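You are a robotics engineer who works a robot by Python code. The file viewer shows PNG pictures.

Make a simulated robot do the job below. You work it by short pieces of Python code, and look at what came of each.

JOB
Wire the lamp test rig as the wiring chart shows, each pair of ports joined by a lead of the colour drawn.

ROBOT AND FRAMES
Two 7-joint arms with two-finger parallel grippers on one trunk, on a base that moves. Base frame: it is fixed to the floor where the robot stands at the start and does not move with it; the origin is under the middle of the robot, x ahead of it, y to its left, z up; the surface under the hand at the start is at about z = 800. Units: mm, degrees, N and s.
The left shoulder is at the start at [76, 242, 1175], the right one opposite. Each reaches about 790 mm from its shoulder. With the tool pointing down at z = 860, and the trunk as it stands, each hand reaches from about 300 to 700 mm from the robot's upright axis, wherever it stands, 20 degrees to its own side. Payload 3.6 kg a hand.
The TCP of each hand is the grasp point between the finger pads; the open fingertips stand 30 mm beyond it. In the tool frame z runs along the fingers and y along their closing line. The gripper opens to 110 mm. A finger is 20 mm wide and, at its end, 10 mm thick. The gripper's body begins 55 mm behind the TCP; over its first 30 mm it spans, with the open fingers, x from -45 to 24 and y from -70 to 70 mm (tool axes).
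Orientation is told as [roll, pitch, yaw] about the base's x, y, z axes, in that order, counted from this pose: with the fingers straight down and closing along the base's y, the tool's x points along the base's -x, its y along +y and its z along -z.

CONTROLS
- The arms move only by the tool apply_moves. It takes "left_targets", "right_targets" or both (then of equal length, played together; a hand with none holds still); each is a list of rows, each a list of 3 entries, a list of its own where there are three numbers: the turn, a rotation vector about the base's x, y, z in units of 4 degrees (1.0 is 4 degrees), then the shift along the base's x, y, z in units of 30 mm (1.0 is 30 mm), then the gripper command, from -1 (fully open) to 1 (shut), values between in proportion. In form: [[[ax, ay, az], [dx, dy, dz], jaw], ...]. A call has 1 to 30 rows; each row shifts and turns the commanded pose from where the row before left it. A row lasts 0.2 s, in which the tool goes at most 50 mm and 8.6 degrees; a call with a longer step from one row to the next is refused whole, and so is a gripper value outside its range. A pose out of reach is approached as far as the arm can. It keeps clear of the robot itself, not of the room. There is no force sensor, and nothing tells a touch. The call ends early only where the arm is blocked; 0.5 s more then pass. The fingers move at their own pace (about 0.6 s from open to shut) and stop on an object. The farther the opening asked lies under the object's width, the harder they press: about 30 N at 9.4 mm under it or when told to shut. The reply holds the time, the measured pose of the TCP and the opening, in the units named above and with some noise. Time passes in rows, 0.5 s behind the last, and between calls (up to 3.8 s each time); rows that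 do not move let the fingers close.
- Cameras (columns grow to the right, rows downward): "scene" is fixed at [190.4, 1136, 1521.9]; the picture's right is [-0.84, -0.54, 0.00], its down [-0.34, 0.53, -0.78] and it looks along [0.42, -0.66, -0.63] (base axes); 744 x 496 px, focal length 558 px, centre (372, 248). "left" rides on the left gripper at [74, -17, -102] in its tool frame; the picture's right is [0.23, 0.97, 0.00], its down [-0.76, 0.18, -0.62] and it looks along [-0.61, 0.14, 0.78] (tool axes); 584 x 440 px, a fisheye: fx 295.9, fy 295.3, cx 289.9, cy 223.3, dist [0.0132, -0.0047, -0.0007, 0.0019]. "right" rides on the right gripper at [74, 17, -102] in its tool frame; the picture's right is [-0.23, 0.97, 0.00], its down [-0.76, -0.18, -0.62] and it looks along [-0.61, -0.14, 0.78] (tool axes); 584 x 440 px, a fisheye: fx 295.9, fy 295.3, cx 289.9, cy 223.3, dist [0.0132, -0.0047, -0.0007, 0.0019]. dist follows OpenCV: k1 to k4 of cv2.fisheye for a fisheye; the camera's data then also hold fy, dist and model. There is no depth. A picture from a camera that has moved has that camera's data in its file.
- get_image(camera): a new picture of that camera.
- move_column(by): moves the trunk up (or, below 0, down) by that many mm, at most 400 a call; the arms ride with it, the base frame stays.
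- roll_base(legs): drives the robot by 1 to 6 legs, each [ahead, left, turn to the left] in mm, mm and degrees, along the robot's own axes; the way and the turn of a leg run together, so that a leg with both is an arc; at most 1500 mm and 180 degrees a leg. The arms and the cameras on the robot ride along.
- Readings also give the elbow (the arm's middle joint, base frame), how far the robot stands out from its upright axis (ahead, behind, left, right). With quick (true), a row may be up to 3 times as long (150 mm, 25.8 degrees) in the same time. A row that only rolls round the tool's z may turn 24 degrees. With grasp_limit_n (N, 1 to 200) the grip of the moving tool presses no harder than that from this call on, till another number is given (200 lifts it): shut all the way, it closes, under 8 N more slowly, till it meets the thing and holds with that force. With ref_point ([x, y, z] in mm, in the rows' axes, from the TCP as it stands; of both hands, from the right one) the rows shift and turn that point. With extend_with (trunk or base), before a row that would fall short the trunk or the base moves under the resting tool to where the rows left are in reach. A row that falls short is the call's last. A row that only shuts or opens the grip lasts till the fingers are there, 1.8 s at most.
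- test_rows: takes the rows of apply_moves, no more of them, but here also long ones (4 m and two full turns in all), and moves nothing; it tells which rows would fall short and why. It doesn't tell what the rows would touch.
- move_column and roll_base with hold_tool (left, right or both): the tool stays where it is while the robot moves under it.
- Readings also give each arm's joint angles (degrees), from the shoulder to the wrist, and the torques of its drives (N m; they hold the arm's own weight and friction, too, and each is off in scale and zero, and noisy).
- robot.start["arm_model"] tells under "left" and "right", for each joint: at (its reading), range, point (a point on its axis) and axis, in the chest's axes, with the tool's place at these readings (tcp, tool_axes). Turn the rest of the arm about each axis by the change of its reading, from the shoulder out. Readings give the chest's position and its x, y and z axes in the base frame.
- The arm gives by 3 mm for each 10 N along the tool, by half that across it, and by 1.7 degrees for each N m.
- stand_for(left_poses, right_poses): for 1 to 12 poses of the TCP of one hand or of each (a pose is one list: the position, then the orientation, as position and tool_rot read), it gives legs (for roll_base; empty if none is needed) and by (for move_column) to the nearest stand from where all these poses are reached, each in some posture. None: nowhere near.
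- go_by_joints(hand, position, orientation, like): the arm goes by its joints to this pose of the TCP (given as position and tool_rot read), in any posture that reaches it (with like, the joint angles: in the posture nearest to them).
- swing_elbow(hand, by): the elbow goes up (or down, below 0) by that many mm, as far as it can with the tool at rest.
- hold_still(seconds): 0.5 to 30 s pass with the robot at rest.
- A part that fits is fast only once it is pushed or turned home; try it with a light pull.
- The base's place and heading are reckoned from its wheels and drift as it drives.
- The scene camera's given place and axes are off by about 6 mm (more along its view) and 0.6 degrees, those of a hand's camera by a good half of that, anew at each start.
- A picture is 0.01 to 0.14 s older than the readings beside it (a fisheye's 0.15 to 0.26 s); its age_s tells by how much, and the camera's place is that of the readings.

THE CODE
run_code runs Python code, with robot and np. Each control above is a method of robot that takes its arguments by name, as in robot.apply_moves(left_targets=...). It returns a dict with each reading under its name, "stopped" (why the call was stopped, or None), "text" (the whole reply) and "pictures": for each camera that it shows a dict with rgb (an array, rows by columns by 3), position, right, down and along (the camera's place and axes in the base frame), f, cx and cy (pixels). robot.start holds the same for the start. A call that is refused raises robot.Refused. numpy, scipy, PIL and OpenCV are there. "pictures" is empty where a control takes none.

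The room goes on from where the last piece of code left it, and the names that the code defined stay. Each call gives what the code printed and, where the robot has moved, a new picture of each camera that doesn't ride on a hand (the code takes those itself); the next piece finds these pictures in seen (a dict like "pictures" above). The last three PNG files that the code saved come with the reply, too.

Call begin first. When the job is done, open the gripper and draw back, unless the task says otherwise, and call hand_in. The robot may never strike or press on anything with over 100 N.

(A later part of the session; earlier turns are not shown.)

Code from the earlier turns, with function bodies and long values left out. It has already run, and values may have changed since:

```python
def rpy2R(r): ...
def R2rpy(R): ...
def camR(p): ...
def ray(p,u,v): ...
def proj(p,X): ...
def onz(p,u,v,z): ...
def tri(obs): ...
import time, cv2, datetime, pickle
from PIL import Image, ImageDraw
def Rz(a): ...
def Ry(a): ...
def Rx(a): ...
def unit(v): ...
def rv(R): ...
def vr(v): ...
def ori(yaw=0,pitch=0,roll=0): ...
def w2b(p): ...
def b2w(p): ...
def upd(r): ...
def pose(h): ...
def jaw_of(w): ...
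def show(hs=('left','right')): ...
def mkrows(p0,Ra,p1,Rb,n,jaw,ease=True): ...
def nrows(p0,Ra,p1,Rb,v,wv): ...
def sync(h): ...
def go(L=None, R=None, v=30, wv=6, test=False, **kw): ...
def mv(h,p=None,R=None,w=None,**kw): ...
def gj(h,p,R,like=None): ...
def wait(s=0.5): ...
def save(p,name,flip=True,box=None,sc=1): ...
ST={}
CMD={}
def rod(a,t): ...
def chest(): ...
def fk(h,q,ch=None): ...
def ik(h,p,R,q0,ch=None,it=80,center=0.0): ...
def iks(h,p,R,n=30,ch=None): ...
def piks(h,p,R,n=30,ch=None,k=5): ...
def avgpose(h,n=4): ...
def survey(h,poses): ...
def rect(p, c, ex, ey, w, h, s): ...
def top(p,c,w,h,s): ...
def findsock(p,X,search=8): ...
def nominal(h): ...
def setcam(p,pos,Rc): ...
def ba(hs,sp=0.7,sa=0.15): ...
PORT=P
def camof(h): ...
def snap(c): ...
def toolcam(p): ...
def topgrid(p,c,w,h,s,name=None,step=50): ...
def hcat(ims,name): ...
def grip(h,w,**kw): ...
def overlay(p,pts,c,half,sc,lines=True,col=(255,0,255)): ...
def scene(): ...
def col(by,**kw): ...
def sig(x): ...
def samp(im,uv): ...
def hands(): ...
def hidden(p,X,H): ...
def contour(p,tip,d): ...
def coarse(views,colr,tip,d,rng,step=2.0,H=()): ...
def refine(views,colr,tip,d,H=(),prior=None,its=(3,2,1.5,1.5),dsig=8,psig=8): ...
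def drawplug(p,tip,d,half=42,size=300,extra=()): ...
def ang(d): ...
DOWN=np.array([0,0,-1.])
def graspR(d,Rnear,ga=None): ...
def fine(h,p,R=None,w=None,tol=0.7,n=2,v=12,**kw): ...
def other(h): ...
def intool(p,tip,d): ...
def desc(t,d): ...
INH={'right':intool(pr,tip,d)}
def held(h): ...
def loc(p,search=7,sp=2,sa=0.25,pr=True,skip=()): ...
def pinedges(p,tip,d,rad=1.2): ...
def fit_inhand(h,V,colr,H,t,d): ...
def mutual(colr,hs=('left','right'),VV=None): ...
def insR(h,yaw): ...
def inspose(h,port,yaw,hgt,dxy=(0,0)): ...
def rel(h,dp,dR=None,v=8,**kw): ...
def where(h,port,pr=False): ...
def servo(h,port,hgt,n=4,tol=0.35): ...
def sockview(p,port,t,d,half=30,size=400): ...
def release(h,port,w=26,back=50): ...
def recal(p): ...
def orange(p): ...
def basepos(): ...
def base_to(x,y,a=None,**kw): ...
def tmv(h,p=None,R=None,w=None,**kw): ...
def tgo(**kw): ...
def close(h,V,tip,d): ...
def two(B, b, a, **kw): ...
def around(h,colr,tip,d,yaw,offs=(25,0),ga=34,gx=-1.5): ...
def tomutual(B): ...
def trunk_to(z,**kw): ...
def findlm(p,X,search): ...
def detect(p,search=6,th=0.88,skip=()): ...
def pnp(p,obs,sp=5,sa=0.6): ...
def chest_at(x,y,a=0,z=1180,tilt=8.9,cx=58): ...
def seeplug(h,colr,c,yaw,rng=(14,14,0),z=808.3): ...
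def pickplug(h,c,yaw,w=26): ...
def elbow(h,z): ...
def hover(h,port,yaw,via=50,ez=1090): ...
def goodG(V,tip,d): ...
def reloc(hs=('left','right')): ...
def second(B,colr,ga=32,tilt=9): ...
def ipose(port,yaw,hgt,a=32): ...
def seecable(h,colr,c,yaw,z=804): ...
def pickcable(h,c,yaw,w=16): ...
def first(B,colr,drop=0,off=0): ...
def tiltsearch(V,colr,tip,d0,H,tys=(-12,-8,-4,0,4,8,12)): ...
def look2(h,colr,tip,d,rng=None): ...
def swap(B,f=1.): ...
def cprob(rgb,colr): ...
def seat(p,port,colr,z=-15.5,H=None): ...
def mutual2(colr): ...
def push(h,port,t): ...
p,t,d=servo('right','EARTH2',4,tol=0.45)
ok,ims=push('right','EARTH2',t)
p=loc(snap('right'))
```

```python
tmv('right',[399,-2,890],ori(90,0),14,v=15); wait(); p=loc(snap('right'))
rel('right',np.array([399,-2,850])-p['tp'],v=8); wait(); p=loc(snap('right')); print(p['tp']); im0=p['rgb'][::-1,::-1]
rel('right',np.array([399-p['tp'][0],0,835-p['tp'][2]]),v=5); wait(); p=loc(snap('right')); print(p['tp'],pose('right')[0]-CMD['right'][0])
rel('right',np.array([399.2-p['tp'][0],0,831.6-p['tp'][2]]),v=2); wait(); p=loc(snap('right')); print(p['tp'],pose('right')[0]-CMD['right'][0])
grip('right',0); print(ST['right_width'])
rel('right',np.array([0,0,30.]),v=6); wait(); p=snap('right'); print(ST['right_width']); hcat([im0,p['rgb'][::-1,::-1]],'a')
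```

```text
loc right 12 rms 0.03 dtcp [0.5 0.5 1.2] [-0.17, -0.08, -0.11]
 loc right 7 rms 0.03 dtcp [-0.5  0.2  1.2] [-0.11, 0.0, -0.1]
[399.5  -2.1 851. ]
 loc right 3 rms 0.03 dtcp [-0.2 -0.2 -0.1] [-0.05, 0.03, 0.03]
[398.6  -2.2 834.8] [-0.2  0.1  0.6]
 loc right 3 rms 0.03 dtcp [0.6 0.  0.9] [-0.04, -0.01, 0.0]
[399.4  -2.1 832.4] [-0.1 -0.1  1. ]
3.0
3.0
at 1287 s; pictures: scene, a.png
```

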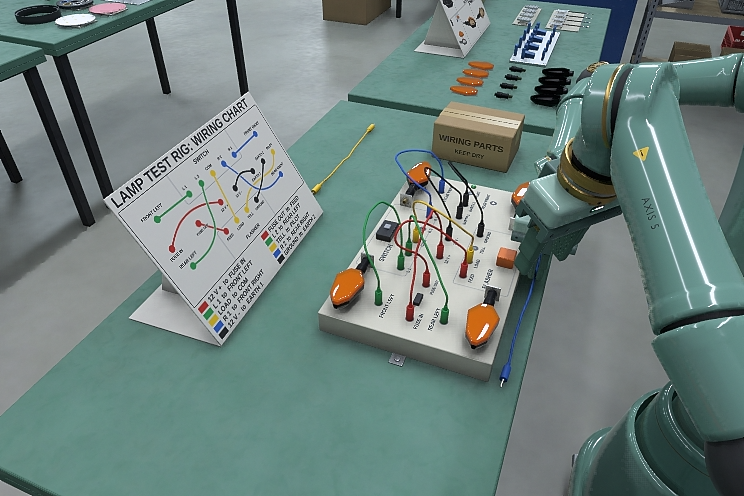

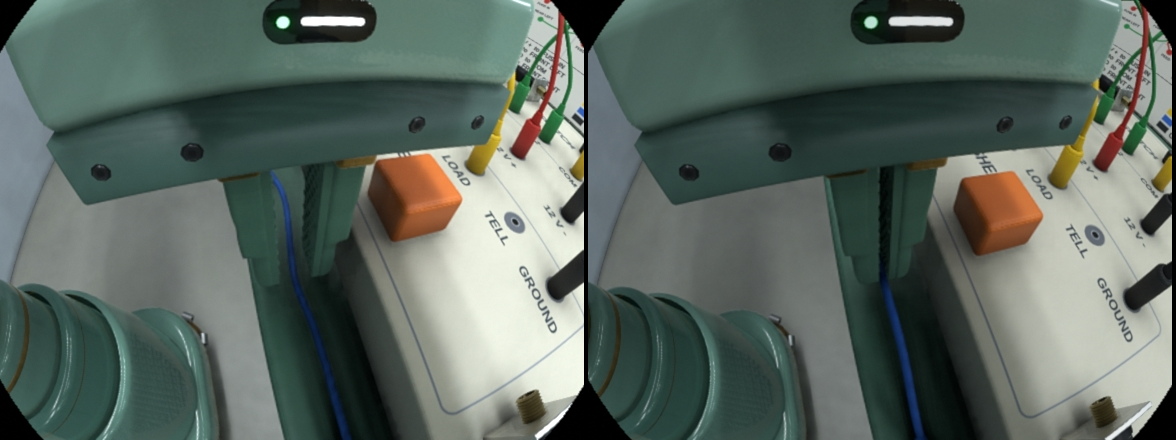

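```python
GS=34.5
sync('right'); tmv('right',[400,0,980],v=12); tmv('right',[402,-10,1100],v=15); print(ST['right_width'])
col(290); show(); assert pose('right')[0][2]>1370
tip,d,V=first('left','blue',drop=103,off=15)
```

```text
3.0
chest [   2.3   21.8 1468. ] tilt 0.6 [-585.0, 178.0]
left [ 385.3  303.6 1420.1] [  0.2 -14.8 -40. ] w 44.4 q [  96   65  -70  117  141 -119   54] elb [ 171.  536. 1495.]
right [ 402.5   -9.9 1389.5] [ 0.1  0.1 89.9] w 3.0 q [ 113   18  -97   95  145 -106   20] elb [ 307. -283. 1582.]
  tilt scores [np.float64(0.51), np.float64(0.54), np.float64(0.57), np.float64(0.59), np.float64(0.6), np.float64(0.6), np.float64(0.6)]
 plug [ 428.6  -17.  1065.4] [-3.0, 3.7] {'n': [24, 23], 'rms': 0.66, 'b': [0.33, -0.08], 'sc': 0.91}
 plug [ 430.7  -16.  1063.9] [-0.4, 2.8] {'n': [26, 26], 'rms': 0.37, 'b': [0.11, -0.13], 'sc': 0.93}
 plug [ 432.   -17.6 1064.3] [0.0, -1.4] {'n': [26, 26], 'rms': 0.47, 'b': [0.0, -0.27], 'sc': 0.95}
 in tool tip [16.3  0.7 53.2] ang 28.3 side 1.0 G [-0.   0.1 22.8]
at 1312 s; pictures: scene, a.png
```

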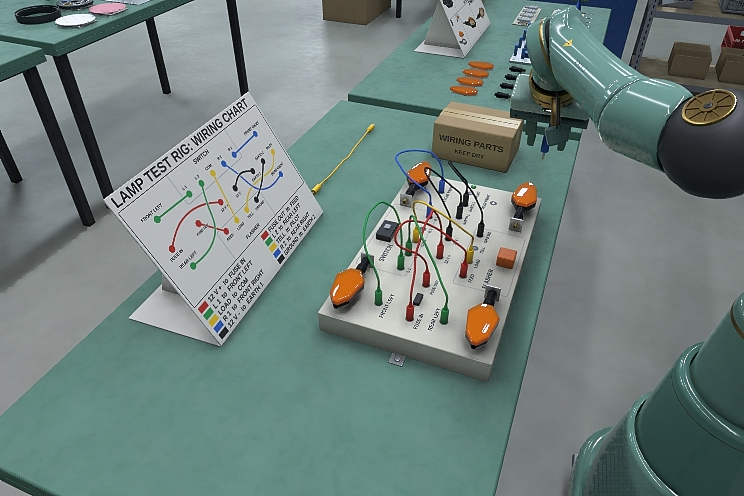

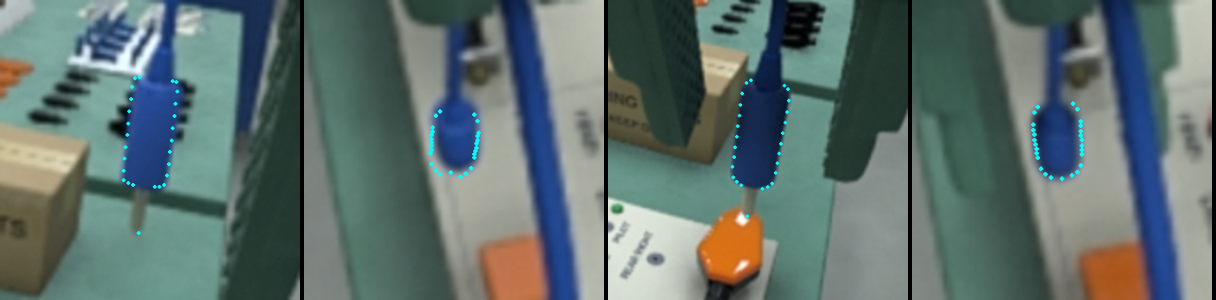

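```python
close('left',V,tip,d); swap('left',0.0); tip,d,V=second('left','blue',tilt=2,ga=32)
if goodG(V,tip,d):
    close('right',V,tip,d); tomutual('left'); VV=mutual('blue')
```

```text
closed left 11.7
  tilt scores [np.float64(0.68), np.float64(0.67), np.float64(0.65), np.float64(0.63), np.float64(0.61), np.float64(0.6), np.float64(0.58)]
 plug [ 429.5   20.4 1076.1] [-0.5, -8.4] {'n': [26, 26], 'rms': 0.49, 'b': [0.29, -0.2], 'sc': 0.95}
 plug [ 430.2   22.3 1075.9] [-0.2, -2.4] {'n': [26, 26], 'rms': 0.29, 'b': [0.05, -0.28], 'sc': 0.94}
 plug [ 429.8   32.4 1074.8] [-0.5, -1.4] {'n': [26, 26], 'rms': 0.55, 'b': [0.09, -0.28], 'sc': 0.94}
 in tool tip [ 9.9 -0.  58.4] ang 31.2 side -0.1 G [-8.   0.  28.9]
 plug [ 430.5   38.1 1071.9] [-0.4, -0.8] {'n': [26, 26], 'rms': 0.51, 'b': [0.06, -0.25], 'sc': 0.95}
 in tool tip [13.7  0.2 55.6] ang 32.7 side -0.1 G [-4.9  0.2 26.5]
 plug [ 429.5   43.8 1069.4] [-0.0, -0.2] {'n': [26, 18], 'rms': 0.44, 'b': [0.64, -0.14], 'sc': 0.93}
 in tool tip [15.  -0.4 55.3] ang 34.4 side -0.3 G [-4.5 -0.2 26.9]
at 1339 s; pictures: scene, b.png
```

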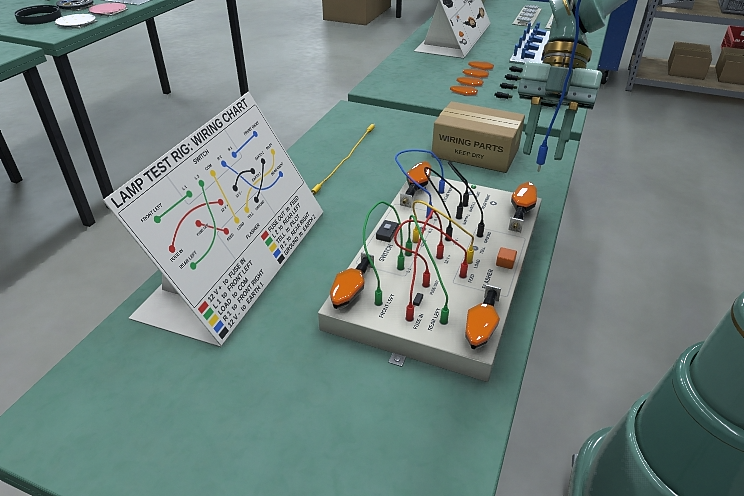

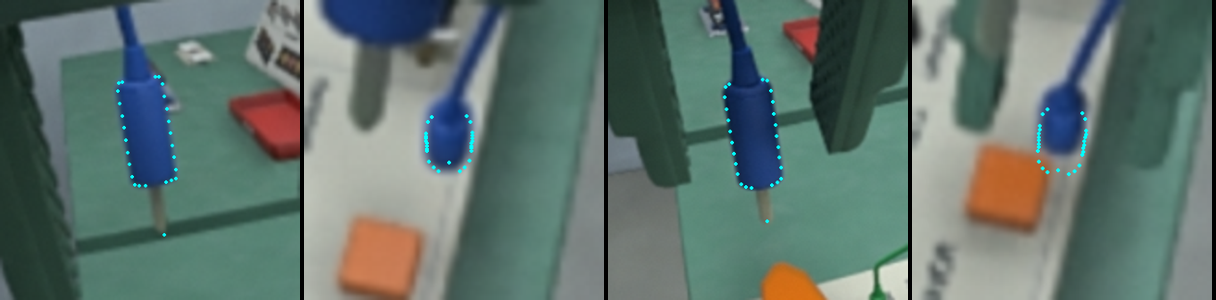

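```python
tmv('right',[425,-40,1125],ori(85,-35),44,v=12); tmv('right',[365,-10,1125],ori(30,-34),v=15); wait(3)
def look3(h,colr,tip,d,rng):
    V=[snap(h),snap(other(h))]; H=hands(); tip,sc=coarse(V,colr,tip,d,rng)
    for k in range(2): tip,d,info=refine(V,colr,tip,d,H,its=(3,2,1.5),dsig=5)
    info['sc']=round(float(sc),2); print(' plug',tip,ang(d),info); return tip,d,info,V
tip,d,info,V=look3('right','blue',np.array([430,28,1074.]),DOWN,(16,24,12))
hcat([drawplug(p,tip,d) for p in V]+[V[0]['rgb'][::-1,::-1]],'a')
```

```text
plug [ 430.9   34.4 1072.9] [0.4, 0.9] {'n': [26, 24], 'rms': 0.35, 'b': [0.12, -0.2], 'sc': 0.93}
at 1346 s; pictures: scene, a.png
```

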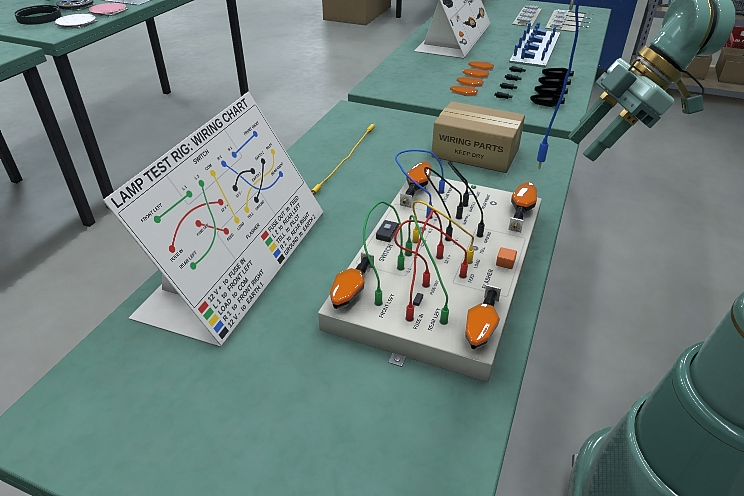

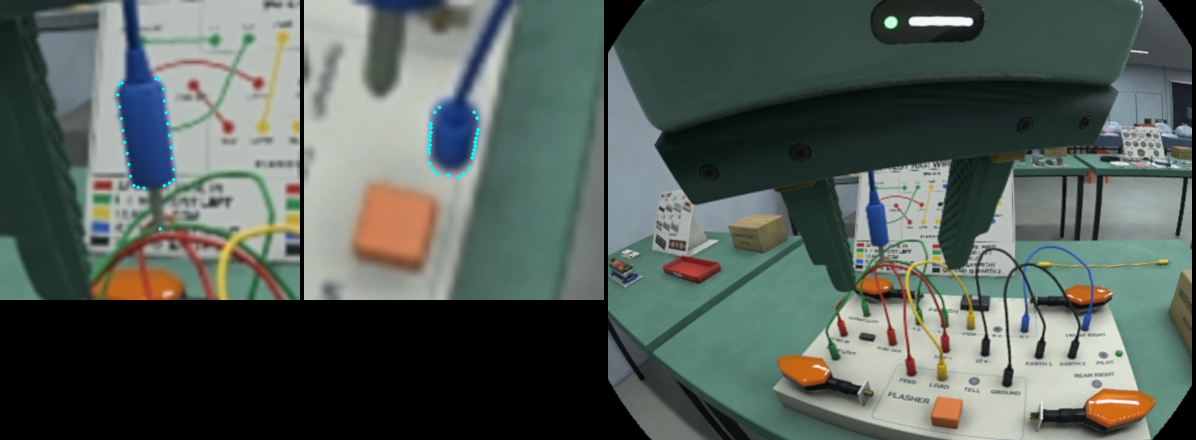

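```python
s=scene(); pl=V[1]
for z in (1130,1150,1170,1190,1210,1240):
    X=np.stack(np.meshgrid(np.arange(395,455,1.),np.arange(-10,70,1.),[z],indexing='ij'),-1).reshape(-1,3)
    sc=samp(cprob(s['rgb'],'blue'),proj(s,X))*samp(cprob(pl['rgb'],'blue'),proj(pl,X)); k=X[sc>0.6*sc.max()]; print(z,round(sc.max(),2),k.min(0)[:2],k.max(0)[:2])
hcat([Image.fromarray(s['rgb']).crop((500,0,640,180)).resize((420,540),Image.BICUBIC),pl['rgb'][::-1,::-1]],'a')
```

```text
1130 0.98 [428.  31.] [432.  49.]
1150 0.95 [427.  39.] [429.  55.]
1170 0.91 [424.  19.] [426.  61.]
1190 0.87 [421.  -6.] [453.  66.]
1210 0.83 [421.  32.] [424.  68.]
1240 0.62 [420.  49.] [423.  58.]
at 1346 s; pictures: a.png
```

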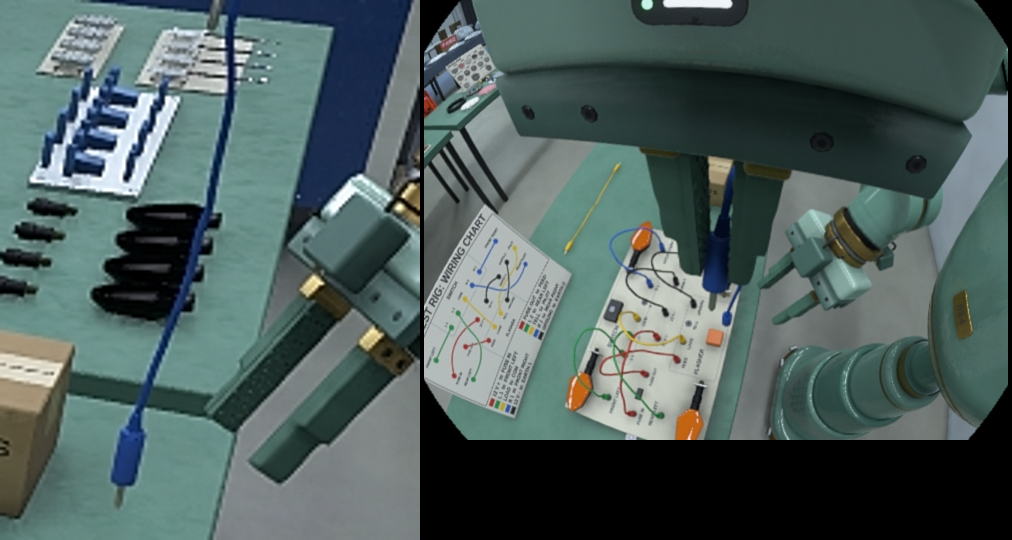

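```python
tmv('right',[400,-45,1125],ori(70,-34),v=15); tmv('right',[462,-25,1125],ori(120,-34),v=15); wait(2)
tip,d,info,V=look3('right','blue',tip,DOWN,(8,12,6))
tip,d,V=around('right','blue',tip,d,120,ga=34)
hcat([drawplug(p,tip,d) for p in V],'a')
```

```text
plug [ 429.8   38.4 1072.3] [-2.0, 5.5] {'n': [26, 18], 'rms': 0.38, 'b': [0.26, -0.23], 'sc': 0.96}
 plug [ 431.1   34.  1073.5] [-0.3, 1.8] {'n': [26, 26], 'rms': 0.34, 'b': [0.18, -0.25], 'sc': 0.95}
 plug [ 430.8   33.1 1072.9] [-0.3, 1.7] {'n': [26, 26], 'rms': 0.29, 'b': [-0.02, -0.16], 'sc': 0.96}
 in tool tip [17.4  3.1 49.2] ang 33.9 side -0.1 G [-1.8  3.1 20.5]
 plug [ 430.5   37.2 1072.6] [-0.6, 2.3] {'n': [26, 19], 'rms': 0.36, 'b': [0.41, -0.2], 'sc': 0.95}
 in tool tip [18.   0.4 51.2] ang 35.1 side 0.0 G [-1.8  0.4 23. ]
at 1358 s; pictures: scene, a.png
```

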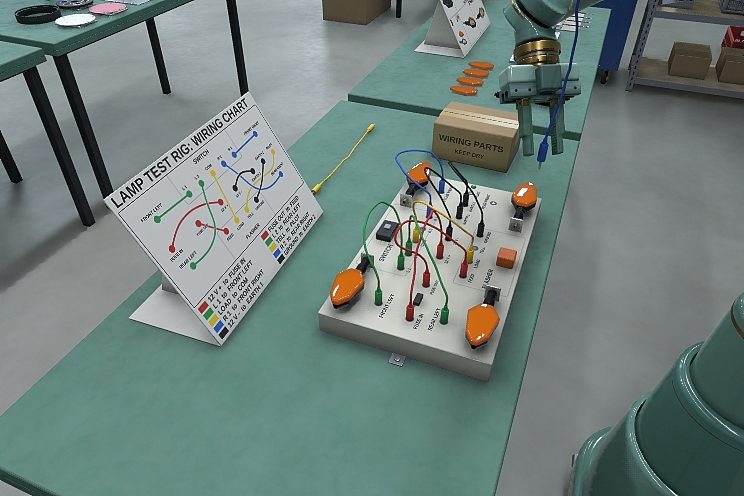

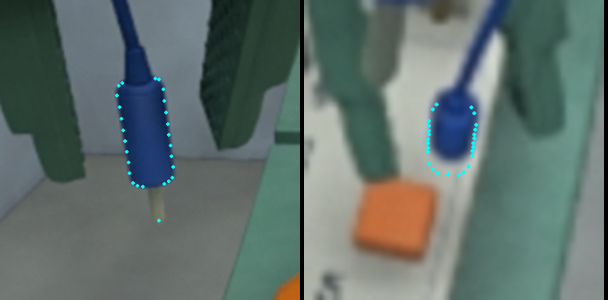

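```python
tip,d,info,V=look2('right','blue',np.array([430.8,33.1,1072.9]),unit([0,.03,-1])); t_,d_=intool(V[0],tip,d); print(desc(t_,d_),t_-GS*d_)
Rg=CMD['right'][1]; G=t_-GS*d_; sync('right'); rel('right',Rg@(G-[-1.5,0,22.5]),v=4); wait(1)
tip,d,info,V=look2('right','blue',tip,d); t_,d_=intool(V[0],tip,d); print(desc(t_,d_),t_-GS*d_)
hcat([drawplug(p,tip,d) for p in V],'b')
if goodG(V,tip,d):
    close('right',V,tip,d); tomutual('left'); VV=mutual('blue')
```

```text
plug [ 430.4   37.2 1072.5] [-0.7, 2.3] {'n': [26, 19], 'rms': 0.36, 'b': [0.42, -0.21], 'sc': 1.0}
tip [17.9  0.4 51.3] ang 35.1 side 0.1 [-1.9  0.4 23.1]
 plug [ 430.4   37.2 1072.6] [-0.8, 2.7] {'n': [26, 18], 'rms': 0.34, 'b': [0.38, -0.25], 'sc': 1.0}
tip [17.9  0.4 51.2] ang 34.6 side 0.0 [-1.7  0.4 22.8]
 closed right 11.7
 loc left 24 rms 0.04 dtcp [ 0.3  0.3 -0.3] [-0.03, -0.06, -0.06]
 loc right 28 rms 0.03 dtcp [ 0.7 -0.9  0.3] [0.02, 0.02, -0.1]
left {'n': [8, 11], 'rms': 0.48, 'b': [0.11, -0.05], 'pin': [4, 5]} tip [17.5 -0.2 50.7] ang 30.6 side -0.4
right {'n': [9, 12], 'rms': 0.29, 'b': [-0.15, -0.4], 'pin': [5, 5]} tip [19.8  0.5 49.2] ang 38.2 side 0.1
at 1366 s; pictures: scene, b.png, a.png
```

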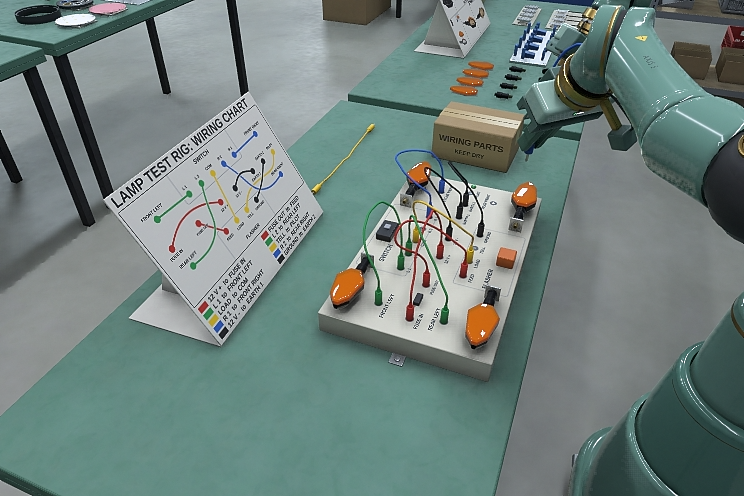

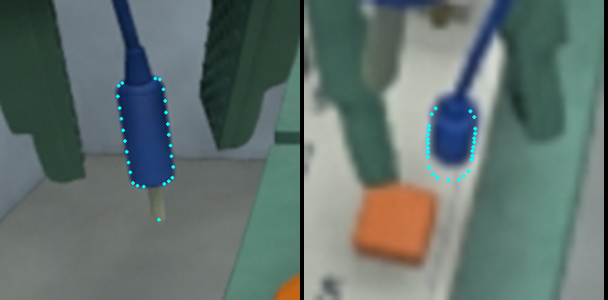

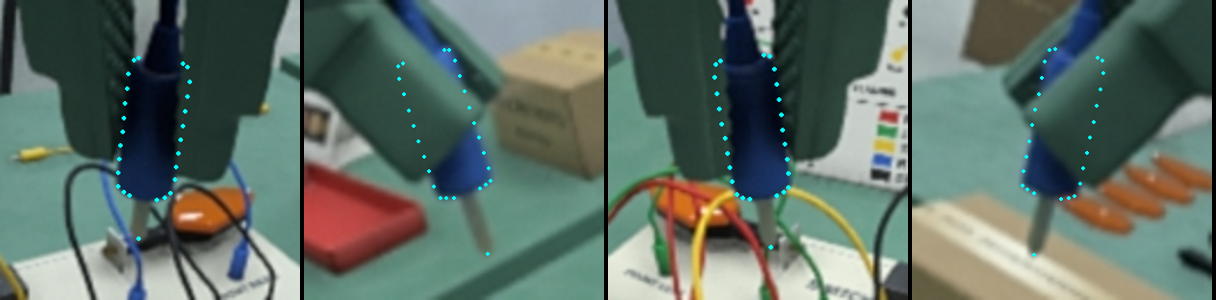

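```python
trunk_to(1290,hold_tool='both'); base_to(150,-110,-20); reloc(); show()
for L_,R_ in [(inspose('left',(600,-110),-100,260),inspose('right',(530,-290),45,260)),(inspose('left',(670,-35),-155,220),inspose('right',(520,-215),65,220))]:
    tgo(L=L_,R=R_,v=18)
wait(1); show(); pl=loc(snap('left')); pr=loc(snap('right'))
hcat([pl['rgb'][::-1,::-1],pr['rgb'][::-1,::-1]],'a')
```

```text
chest [  23.5   21.  1291.2] tilt 4.1 [-404.0, 359.0]
base (array([ 147.4, -112.7]), np.float64(-19.85337507386953))
 loc left none
 loc right 14 rms 0.04 dtcp [-0.1  0.1 -2.1] [-0.02, 0.01, -0.22]
left [ 582.1 -216.9 1150.8] [ -0.5 -32.9 -65.1] w 11.7 q [ 78  34 -68 121  95 -98  66] elb [ 575.  153. 1224.]
right [ 528.6 -356.4 1149.7] [  0.3 -33.   24.7] w 11.6 q [ 92  47 -84 125  95 -80  59] elb [ 262. -630. 1286.]
left [ 680.   -31.5 1118.9] [   0.7  -30.7 -154.9] w 11.7 q [  76   44  -62   79  158 -138  -44] elb [ 558.  211. 1230.]
right [ 514.  -228.3 1115.6] [ -0.1 -38.   64.9] w 11.6 q [ 82  32 -81 119 101 -69  20] elb [ 318. -579. 1234.]
 loc left 10 rms 0.07 dtcp [ 0.5 -0.1 -1. ] [0.06, -0.08, -0.21]
 loc right 17 rms 0.03 dtcp [ 0.4 -0.4  0.8] [-0.02, 0.09, -0.22]
at 1380 s; pictures: scene, a.png
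```

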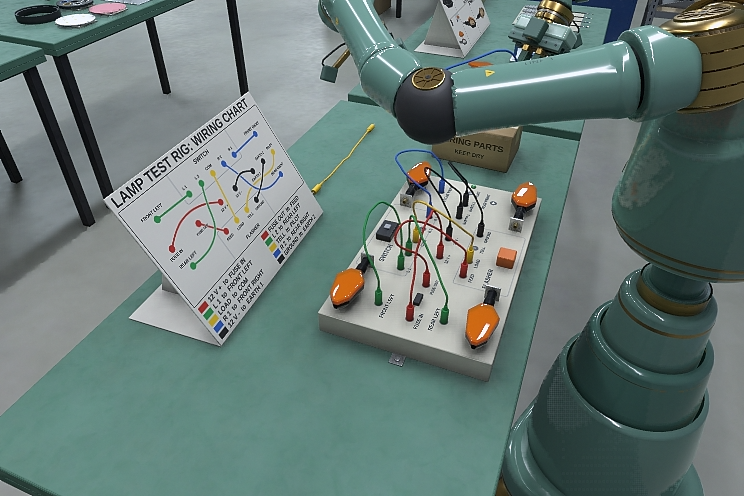

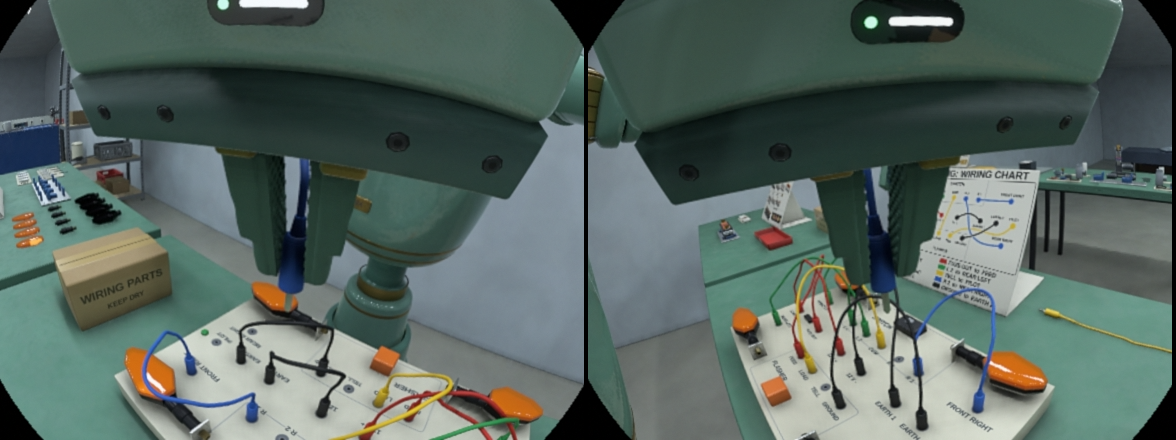

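```python
s=scene(); X=np.stack(np.meshgrid(np.arange(490,760,2.5),np.arange(-230,130,2.5),np.arange(890,1045,2.5),indexing='ij'),-1).reshape(-1,3)
import matplotlib; matplotlib.use('Agg'); import matplotlib.pyplot as plt
def arches(Vs,name='a',cols=('blue','black','yellow','green','red'),th=.3):
    UV=[proj(p,X) for p in Vs]; fig,ax=plt.subplots(1,2,figsize=(13,6)); out={}
    for colr in cols:
        sc=np.min([samp(cv2.dilate(cprob(p['rgb'],colr),np.ones((2,2),np.uint8)),uv) for p,uv in zip(Vs,UV)],0); K=X[sc>th]; out[colr]=K
        cc='gold' if colr=='yellow' else colr
        ax[0].scatter(-K[:,1],K[:,0],s=(K[:,2]-880)/12,c=cc); ax[1].scatter(K[:,0],K[:,2],s=3,c=cc)
    for k,v in PORT.items():
        if v[1]<130: ax[0].plot(-v[1],v[0],'o',mfc='none',c='m'); ax[0].text(-v[1]+3,v[0]-9,k,fontsize=7)
    ax[0].set_aspect('equal'); ax[1].set_aspect('equal'); ax[0].grid(); ax[1].grid(); ax[0].set_xlabel('-y'); plt.tight_layout(); plt.savefig(name+'.png',dpi=90); plt.close(); return out
AR=arches([pl,pr,s])
```

```text
Traceback (most recent call last):
  File "code110", line 3, in <module>
    import matplotlib; matplotlib.use('Agg'); import matplotlib.pyplot as plt
    ^^^^^^^^^^^^^^^^^
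ModuleNotFoundError: No module named 'matplotlib'
at 1380 s; pictures: none, as the robot has not moved
```

```python
XV=X
def arches(Vs,name='a',cols=('blue','black','yellow','green','red'),th=.3):
    UV=[proj(p,XV) for p in Vs]; out={}; im=Image.new('RGB',(1300,560),'white'); dr=ImageDraw.Draw(im)
    A=lambda x,y:((130-y)*2,(765-x)*2); B=lambda x,z:(740+(x-490)*2,(1080-z)*2)
    for x in range(500,761,50): dr.line([A(x,130),A(x,-230)],fill='#ddd'); dr.text(A(x,130),str(x),fill='black'); dr.line([B(x,845),B(x,1050)],fill='#ddd'); dr.text(B(x,845),str(x),fill='black')
    for y in range(-200,101,50): dr.line([A(490,y),A(760,y)],fill='#ddd'); dr.text(A(762,y),str(y),fill='black')
    for z in range(850,1051,50): dr.line([B(490,z),B(760,z)],fill='#ddd'); dr.text(B(490,z),str(z),fill='black')
    for colr in cols:
        sc=np.min([samp(cv2.dilate(cprob(p['rgb'],colr),np.ones((2,2),np.uint8)),uv) for p,uv in zip(Vs,UV)],0); K=XV[sc>th]; out[colr]=K; cc='orange' if colr=='yellow' else colr
        for x,y,z in K:
            for u,v in (A(x,y),B(x,z)): dr.ellipse([u-1.5,v-1.5,u+1.5,v+1.5],fill=cc)
    for k,v in PORT.items():
        if v[1]<125: u,w=A(*v[:2]); dr.ellipse([u-12,w-12,u+12,w+12],outline='magenta'); dr.text((u-12,w+13),k,fill='magenta')
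    im.save(name+'.png'); return out
AR=arches([pl,pr,s])
```

```text
at 1380 s; pictures: a.png
```

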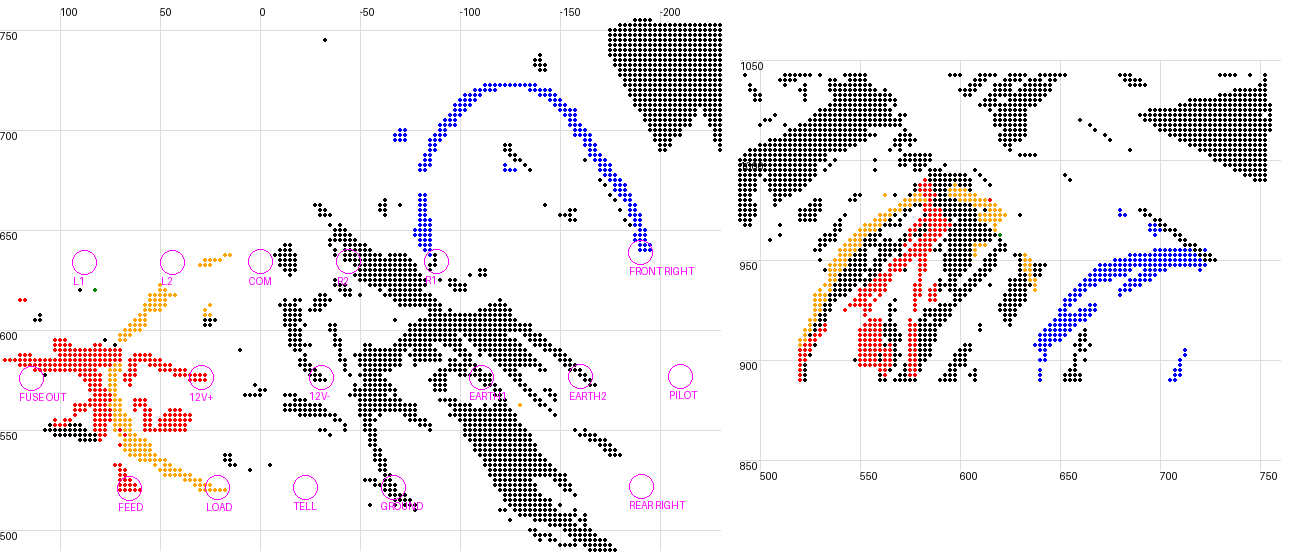

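```python
tgo(L=inspose('left',(690,-30),-148,170),R=inspose('right',(525,-200),68,170),v=12)
tgo(L=inspose('left',(682,-32),-148,70),R=inspose('right',(522,-195),68,130),v=10); wait()
pl=snap('left'); pr=snap('right'); show(); hcat([pl['rgb'][::-1,::-1],pr['rgb'][::-1,::-1]],'a')
```

```text
left [690.9 -26.  968.9] [   0.4  -30.7 -148.5] w 11.7 q [  56   38  -50   69  131 -124  -62] elb [ 532.  195. 1140.]
right [ 517.3 -210.4 1025.4] [  0.  -38.1  67.8] w 11.6 q [ 71  29 -85 113  90 -63  11] elb [ 316. -564. 1179.]
at 1384 s; pictures: scene, a.png
```

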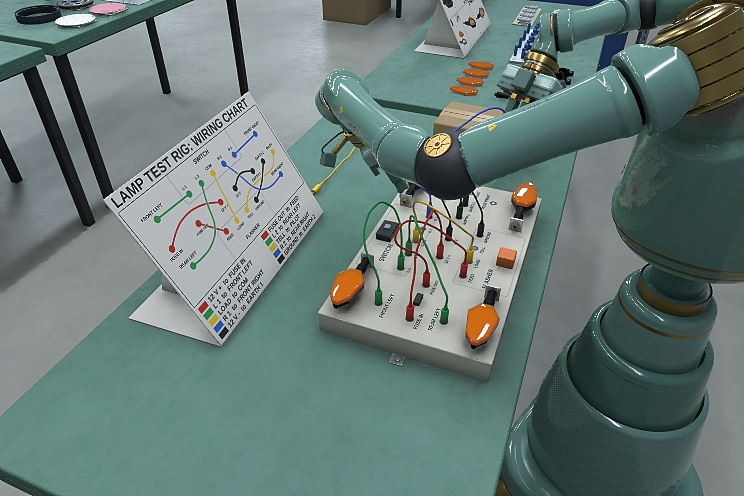

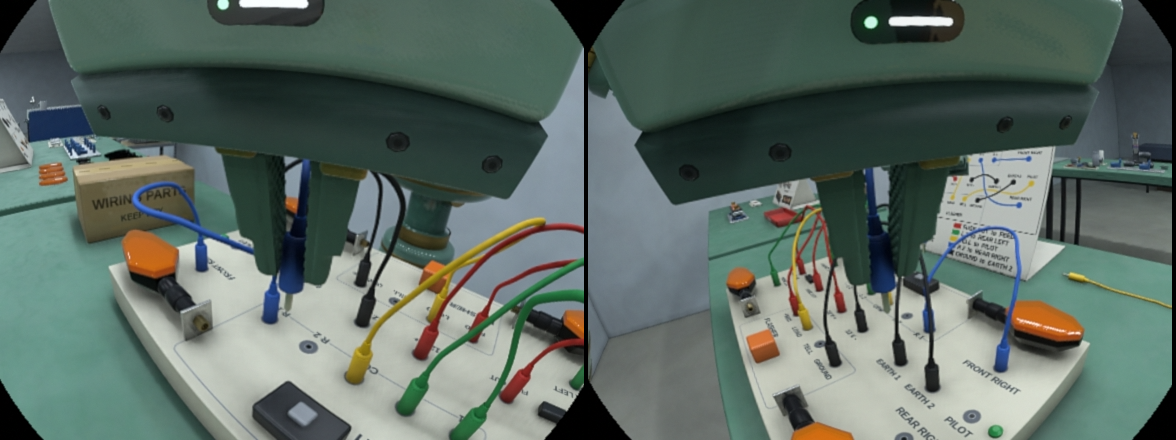

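```python
elbow('left',1220)
tgo(L=inspose('left',(655,-38),-148,35),R=inspose('right',(522,-195),68,115),v=8)
p,t,d=hover('left','R2',-148,via=0,ez=1160); show()
hcat([sockview(p,'R2',t,d),p['rgb'][::-1,::-1]],'a')
```

```text
left tip-port [-1.29, -0.39, 13.95] tilt [0.1, 0.2] n 6 | meas-cmd [-0.5  0.4 -1.6]
  left tip-port [-0.54, 0.13, 4.27] tilt [-0.1, 0.1] n 2 | meas-cmd [-2.1  0.1  0.2]
  left tip-port [0.12, 0.73, 3.6] tilt [-0.1, 0.0] n 3 | meas-cmd [-1.5 -0.2  0.8]
  left tip-port [0.08, -0.86, 4.01] tilt [-0.2, 0.1] n 4 | meas-cmd [-2.5 -0.7 -0.5]
  left tip-port [-0.33, -0.04, 3.35] tilt [-0.1, 0.0] n 2 | meas-cmd [-1.9 -0.4 -1.4]
left [642.9 -38.6 900.7] [   0.4  -30.7 -147.8] w 11.7 q [ 70  44 -93  75 134 -85 -81] elb [ 548.  209. 1187.]
right [ 518.1 -209.7 1010.3] [  0.  -38.1  67.8] w 11.6 q [ 69  29 -85 111  88 -62   9] elb [ 312. -559. 1168.]
at 1393 s; pictures: scene, a.png
```

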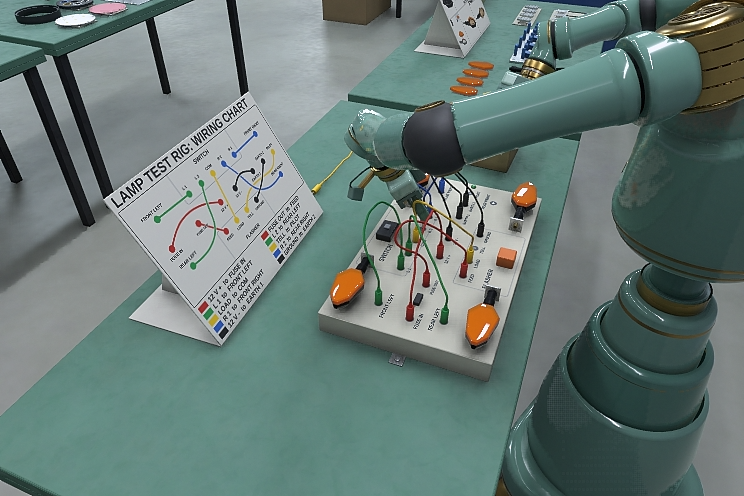

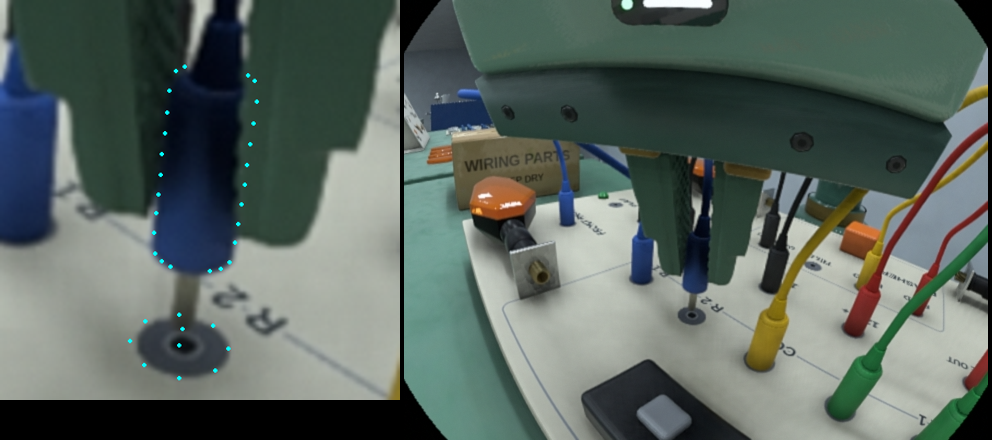

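```python
ok,ims=push('left','R2',t); print(ok)
ims.append(snap('left')['rgb'][::-1,::-1]); hcat(ims,'a')
```

```text
aim -4.5  left tip-port [0.15, 0.27, -3.43] tilt [-0.1, 0.3] n 6 | meas-cmd [-0.3  0.3 -0.1]
 aim -11  left tip-port [0.12, 0.17, -9.17] tilt [0.1, 0.0] n 4 | meas-cmd [-1.3  0.1  1.2]
 aim -17  left tip-port [0.42, 0.22, -13.65] tilt [-0.0, 0.0] n 5 | meas-cmd [-1.6  0.5  3.9]
 aim -20  left tip-port [0.44, 0.19, -15.48] tilt [-0.1, 0.2] n 5 | meas-cmd [-1.6 -0.8  4.3]
 aim -22  left tip-port [0.37, 0.15, -15.49] tilt [-0.1, 0.1] n 5 | meas-cmd [-1.6 -0.7  6.3]
 pull  left tip-port [-0.05, 0.65, -15.6] tilt [0.2, -0.1] n 3 | meas-cmd [-1.9 -0.7 -1.4]
True
at 1402 s; pictures: scene, a.png
```

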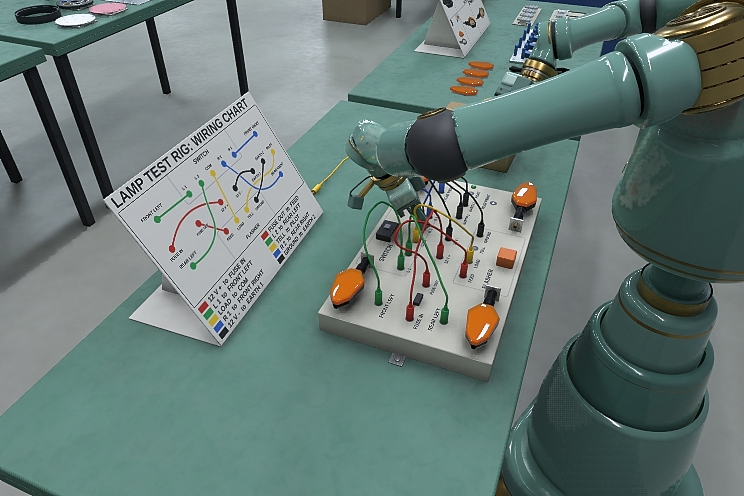

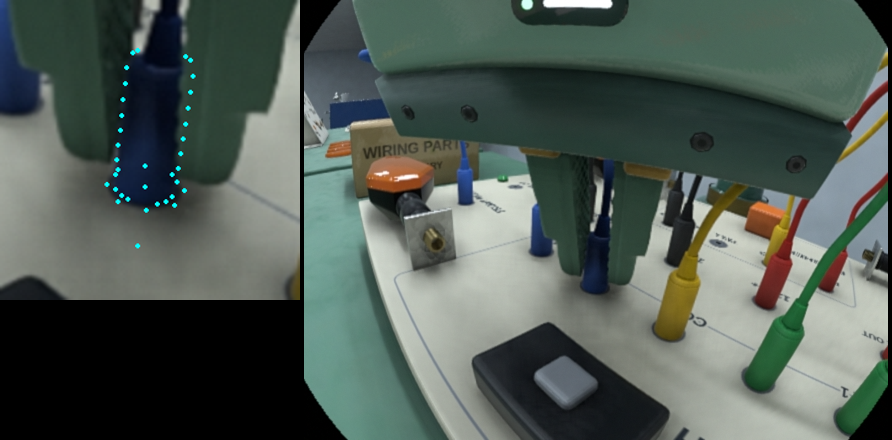

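```python
release('left','R2',w=22,back=40); sync('left'); tmv('left',[695,-22,975],v=8); wait(); im1=snap('left')['rgb'][::-1,::-1]
tmv('left',[705,-15,1060],v=10); wait(); im2=snap('left')['rgb'][::-1,::-1]; hcat([im1,im2],'a')
```

```text
at 1409 s; pictures: scene, a.png
```

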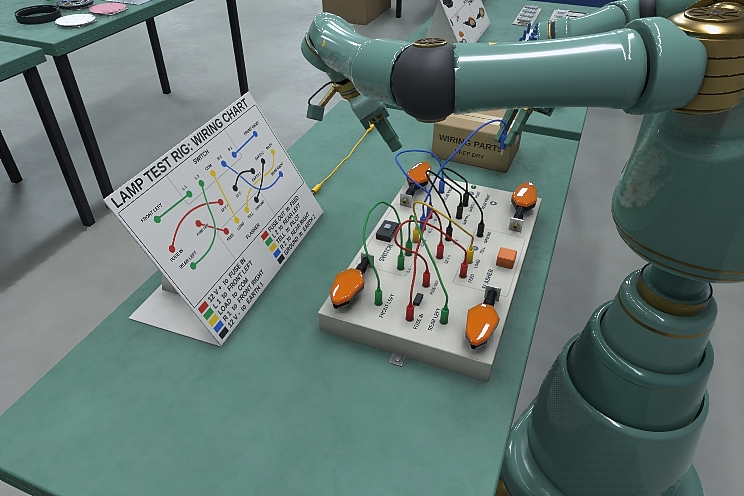

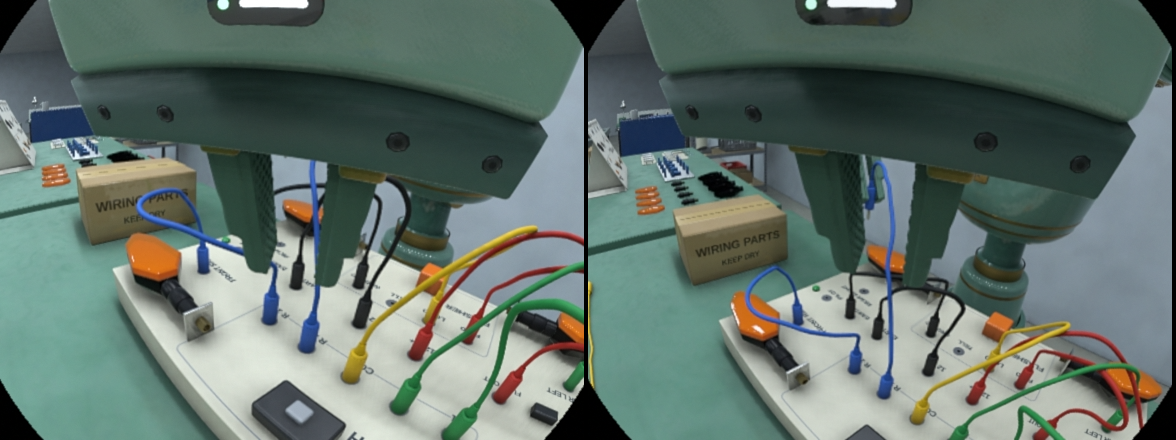

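```python
tmv('left',[690,40,1130],ori(-130,-25),44,v=20)
p,t,d=hover('right','REAR RIGHT',68,via=60); show()
hcat([sockview(p,'REAR RIGHT',t,d),p['rgb'][::-1,::-1]],'a')
```

```text
right tip-port [0.38, 0.08, 13.47] tilt [-0.1, -0.1] n 12 | meas-cmd [-0.  -0.9  0.7]
  right tip-port [-0.09, 0.43, 4.31] tilt [-0.1, -0.1] n 11 | meas-cmd [-0.9  1.3  0. ]
  right tip-port [-0.12, -0.96, 3.86] tilt [-0.1, -0.1] n 10 | meas-cmd [ 0.5 -1.2 -0.8]
  right tip-port [-0.19, -0.07, 3.49] tilt [-0.1, -0.1] n 10 | meas-cmd [-0.4 -1.  -0.6]
left [ 689.4   43.  1132.1] [   0.1  -25.3 -130.2] w 43.5 q [  98   63  -93   89  151 -107  -50] elb [ 521.  292. 1299.]
right [ 516.2 -205.   900.1] [  0.  -38.1  67.8] w 11.6 q [ 57  25 -88  98  78 -52  -3] elb [ 296. -534. 1109.]
at 1417 s; pictures: scene, a.png
```

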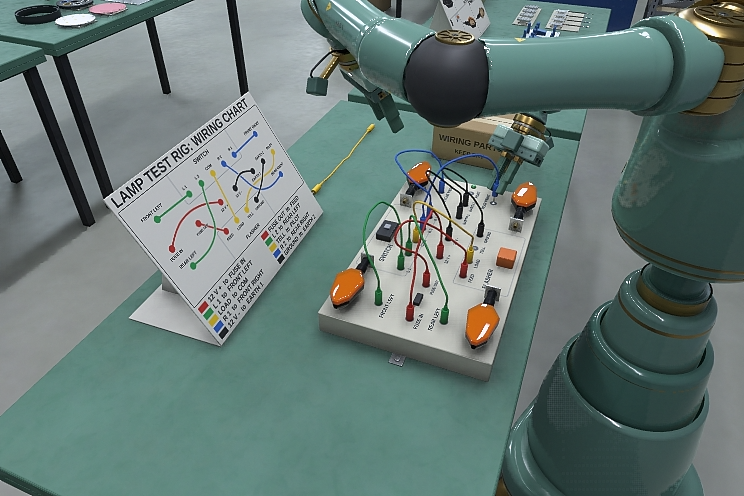

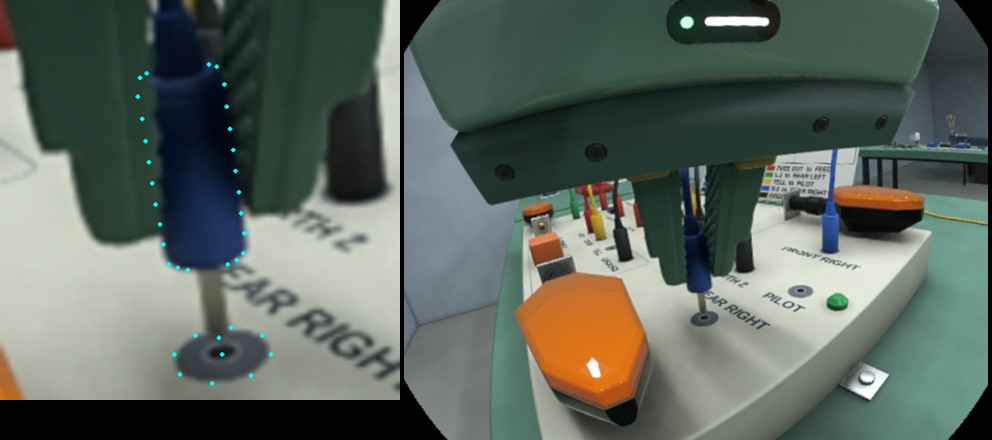

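```python
ok,ims=push('right','REAR RIGHT',t)
if ok:
    release('right','REAR RIGHT',w=22); rel('right',np.array([-25,-60,90.]),v=15); sync('right'); tmv('right',[470,-380,1130],ori(50,-20),44); wait(); ims.append(snap('right')['rgb'][::-1,::-1])
    tmv('left',[620,120,1160],ori(-80,-15),v=20); show()
hcat(ims,'a')
for b_ in [(150,-150,45),(150,-120,55),(160,-100,60),(140,-60,60),(160,-150,50)]:
    out=[]
    for P_,R_ in [([929,-150,833],ori(90,0)),([929,-150,833],ori(-90,0)),([926,-330,831],ori(90,0)),([930,-485,833],ori(90,0))]:
        q,e,m,PP=ik('right',np.array(P_,float),R_,[85,70,-80,50,110,-96,0],ch=chest_at(*b_),center=.5); out.append('%s e%.0f'%(q.round().astype(int),e))
    print(b_,*out)
```

```text
aim -4.5  right tip-port [0.14, 0.2, -4.01] tilt [-0.2, -0.1] n 8 | meas-cmd [ 0.8  0.2 -0.6]
 aim -11  right tip-port [0.47, 0.57, -9.67] tilt [-0.1, 0.1] n 6 | meas-cmd [-0.4 -0.5  1.9]
 aim -17  right tip-port [0.43, 0.51, -12.29] tilt [-0.0, 0.2] n 6 | meas-cmd [0.9 0.1 4. ]
 aim -20  right tip-port [-0.06, 0.17, -15.65] tilt [-0.1, 0.2] n 5 | meas-cmd [-0.3  0.1  3.4]
 aim -22  right tip-port [0.27, 0.44, -16.26] tilt [0.0, 0.0] n 5 | meas-cmd [-0.4  0.1  5.1]
 aim -23.5  right tip-port [0.11, 0.29, -16.21] tilt [0.1, 0.2] n 5 | meas-cmd [ 0.2 -0.9  5.8]
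 pull  right tip-port [0.18, 0.36, -16.22] tilt [-0.3, -0.3] n 5 | meas-cmd [ 0.5 -0.5 -2.5]
left [ 619.   120.1 1160.9] [  0.2 -14.9 -79.8] w 43.5 q [ 107   88  -92  121  135 -103    6] elb [ 417.  379. 1297.]
right [ 469.1 -380.  1128.8] [ -0.1 -20.2  50. ] w 43.4 q [ 94  53 -86 126 116 -87  29] elb [ 232. -644. 1290.]
(150, -150, 45) [ 67  46 -49  37  95 -99 -30] e0 [ 71  48 -63  37 103 -95 150] e0 [ 50  66 -41  45 104 -94 -45] e0 [  46   63    6   20   71 -100  -75] e24
(150, -120, 55) [ 49  70 -47  54 108 -92 -29] e0 [ 61  73 -69  54 115 -85 149] e0 [ 24  85 -47  47 131 -76 -59] e0 [ 27  74  -5   5 103 -91 -89] e35
(160, -100, 60) [ 40  85 -57  62 120 -77 -35] e0 [ 50  85 -68  62 122 -76 145] e0 [  55   94 -100   49  151  -65  -73] e0 [  30   85 -112   11  164  -84 -100] e334
(140, -60, 60) [ 32  83 -47  52 123 -79 -44] e0 [ 41  84 -60  52 125 -77 135] e0 [ 13  72  17  15  93 -93 -77] e0 [  32   88 -120   14  164  -79 -104] e384
(160, -150, 50) [ 59  60 -52  52 103 -97 -24] e0 [ 70  62 -74  52 112 -88 154] e0 [ 37  79 -45  54 116 -84 -46] e0 [ 41  70  -8  11  90 -93 -81] e6
at 1435 s; pictures: scene, a.png
```

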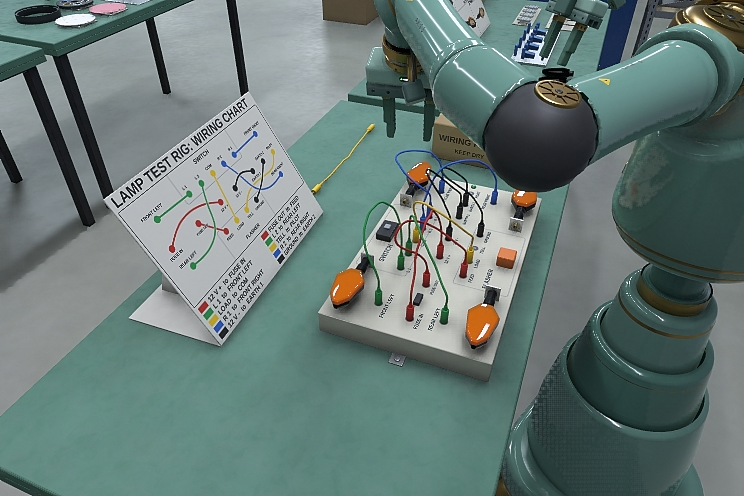

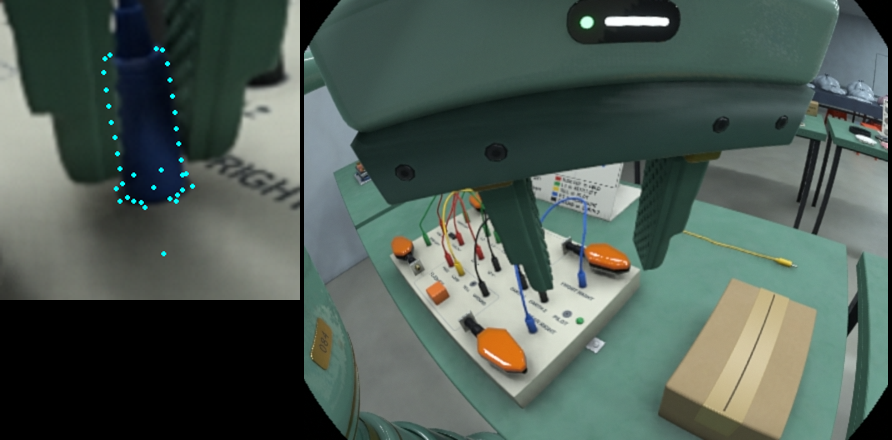

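```python
tmv('left',[560,40,1190],ori(-70,-10),v=20); tmv('right',[500,-400,1190],ori(30,-10),v=20)
base_to(120,-270,52); print(ST['stands out']); trunk_to(1230,hold_tool='both'); show()
```

```text
base (array([ 118.8, -268.5]), np.float64(53.746624926130465))
[480.0, 303.0, 602.0, 499.0]
chest [ 141.8 -237.5 1233.8] tilt 6.3 [-345.0, 418.0]
left [  87.3  166.8 1190.4] [-0.1 -9.8  3.3] w 43.5 q [ 122   74  -85  132  155 -120   52] elb [-219.  172. 1284.]
right [ 494.3  -13.8 1187. ] [ -0.  -10.  103.3] w 43.4 q [ 119   43  -90  113  142 -107   55] elb [ 637. -296. 1328.]
at 1445 s; pictures: scene
```

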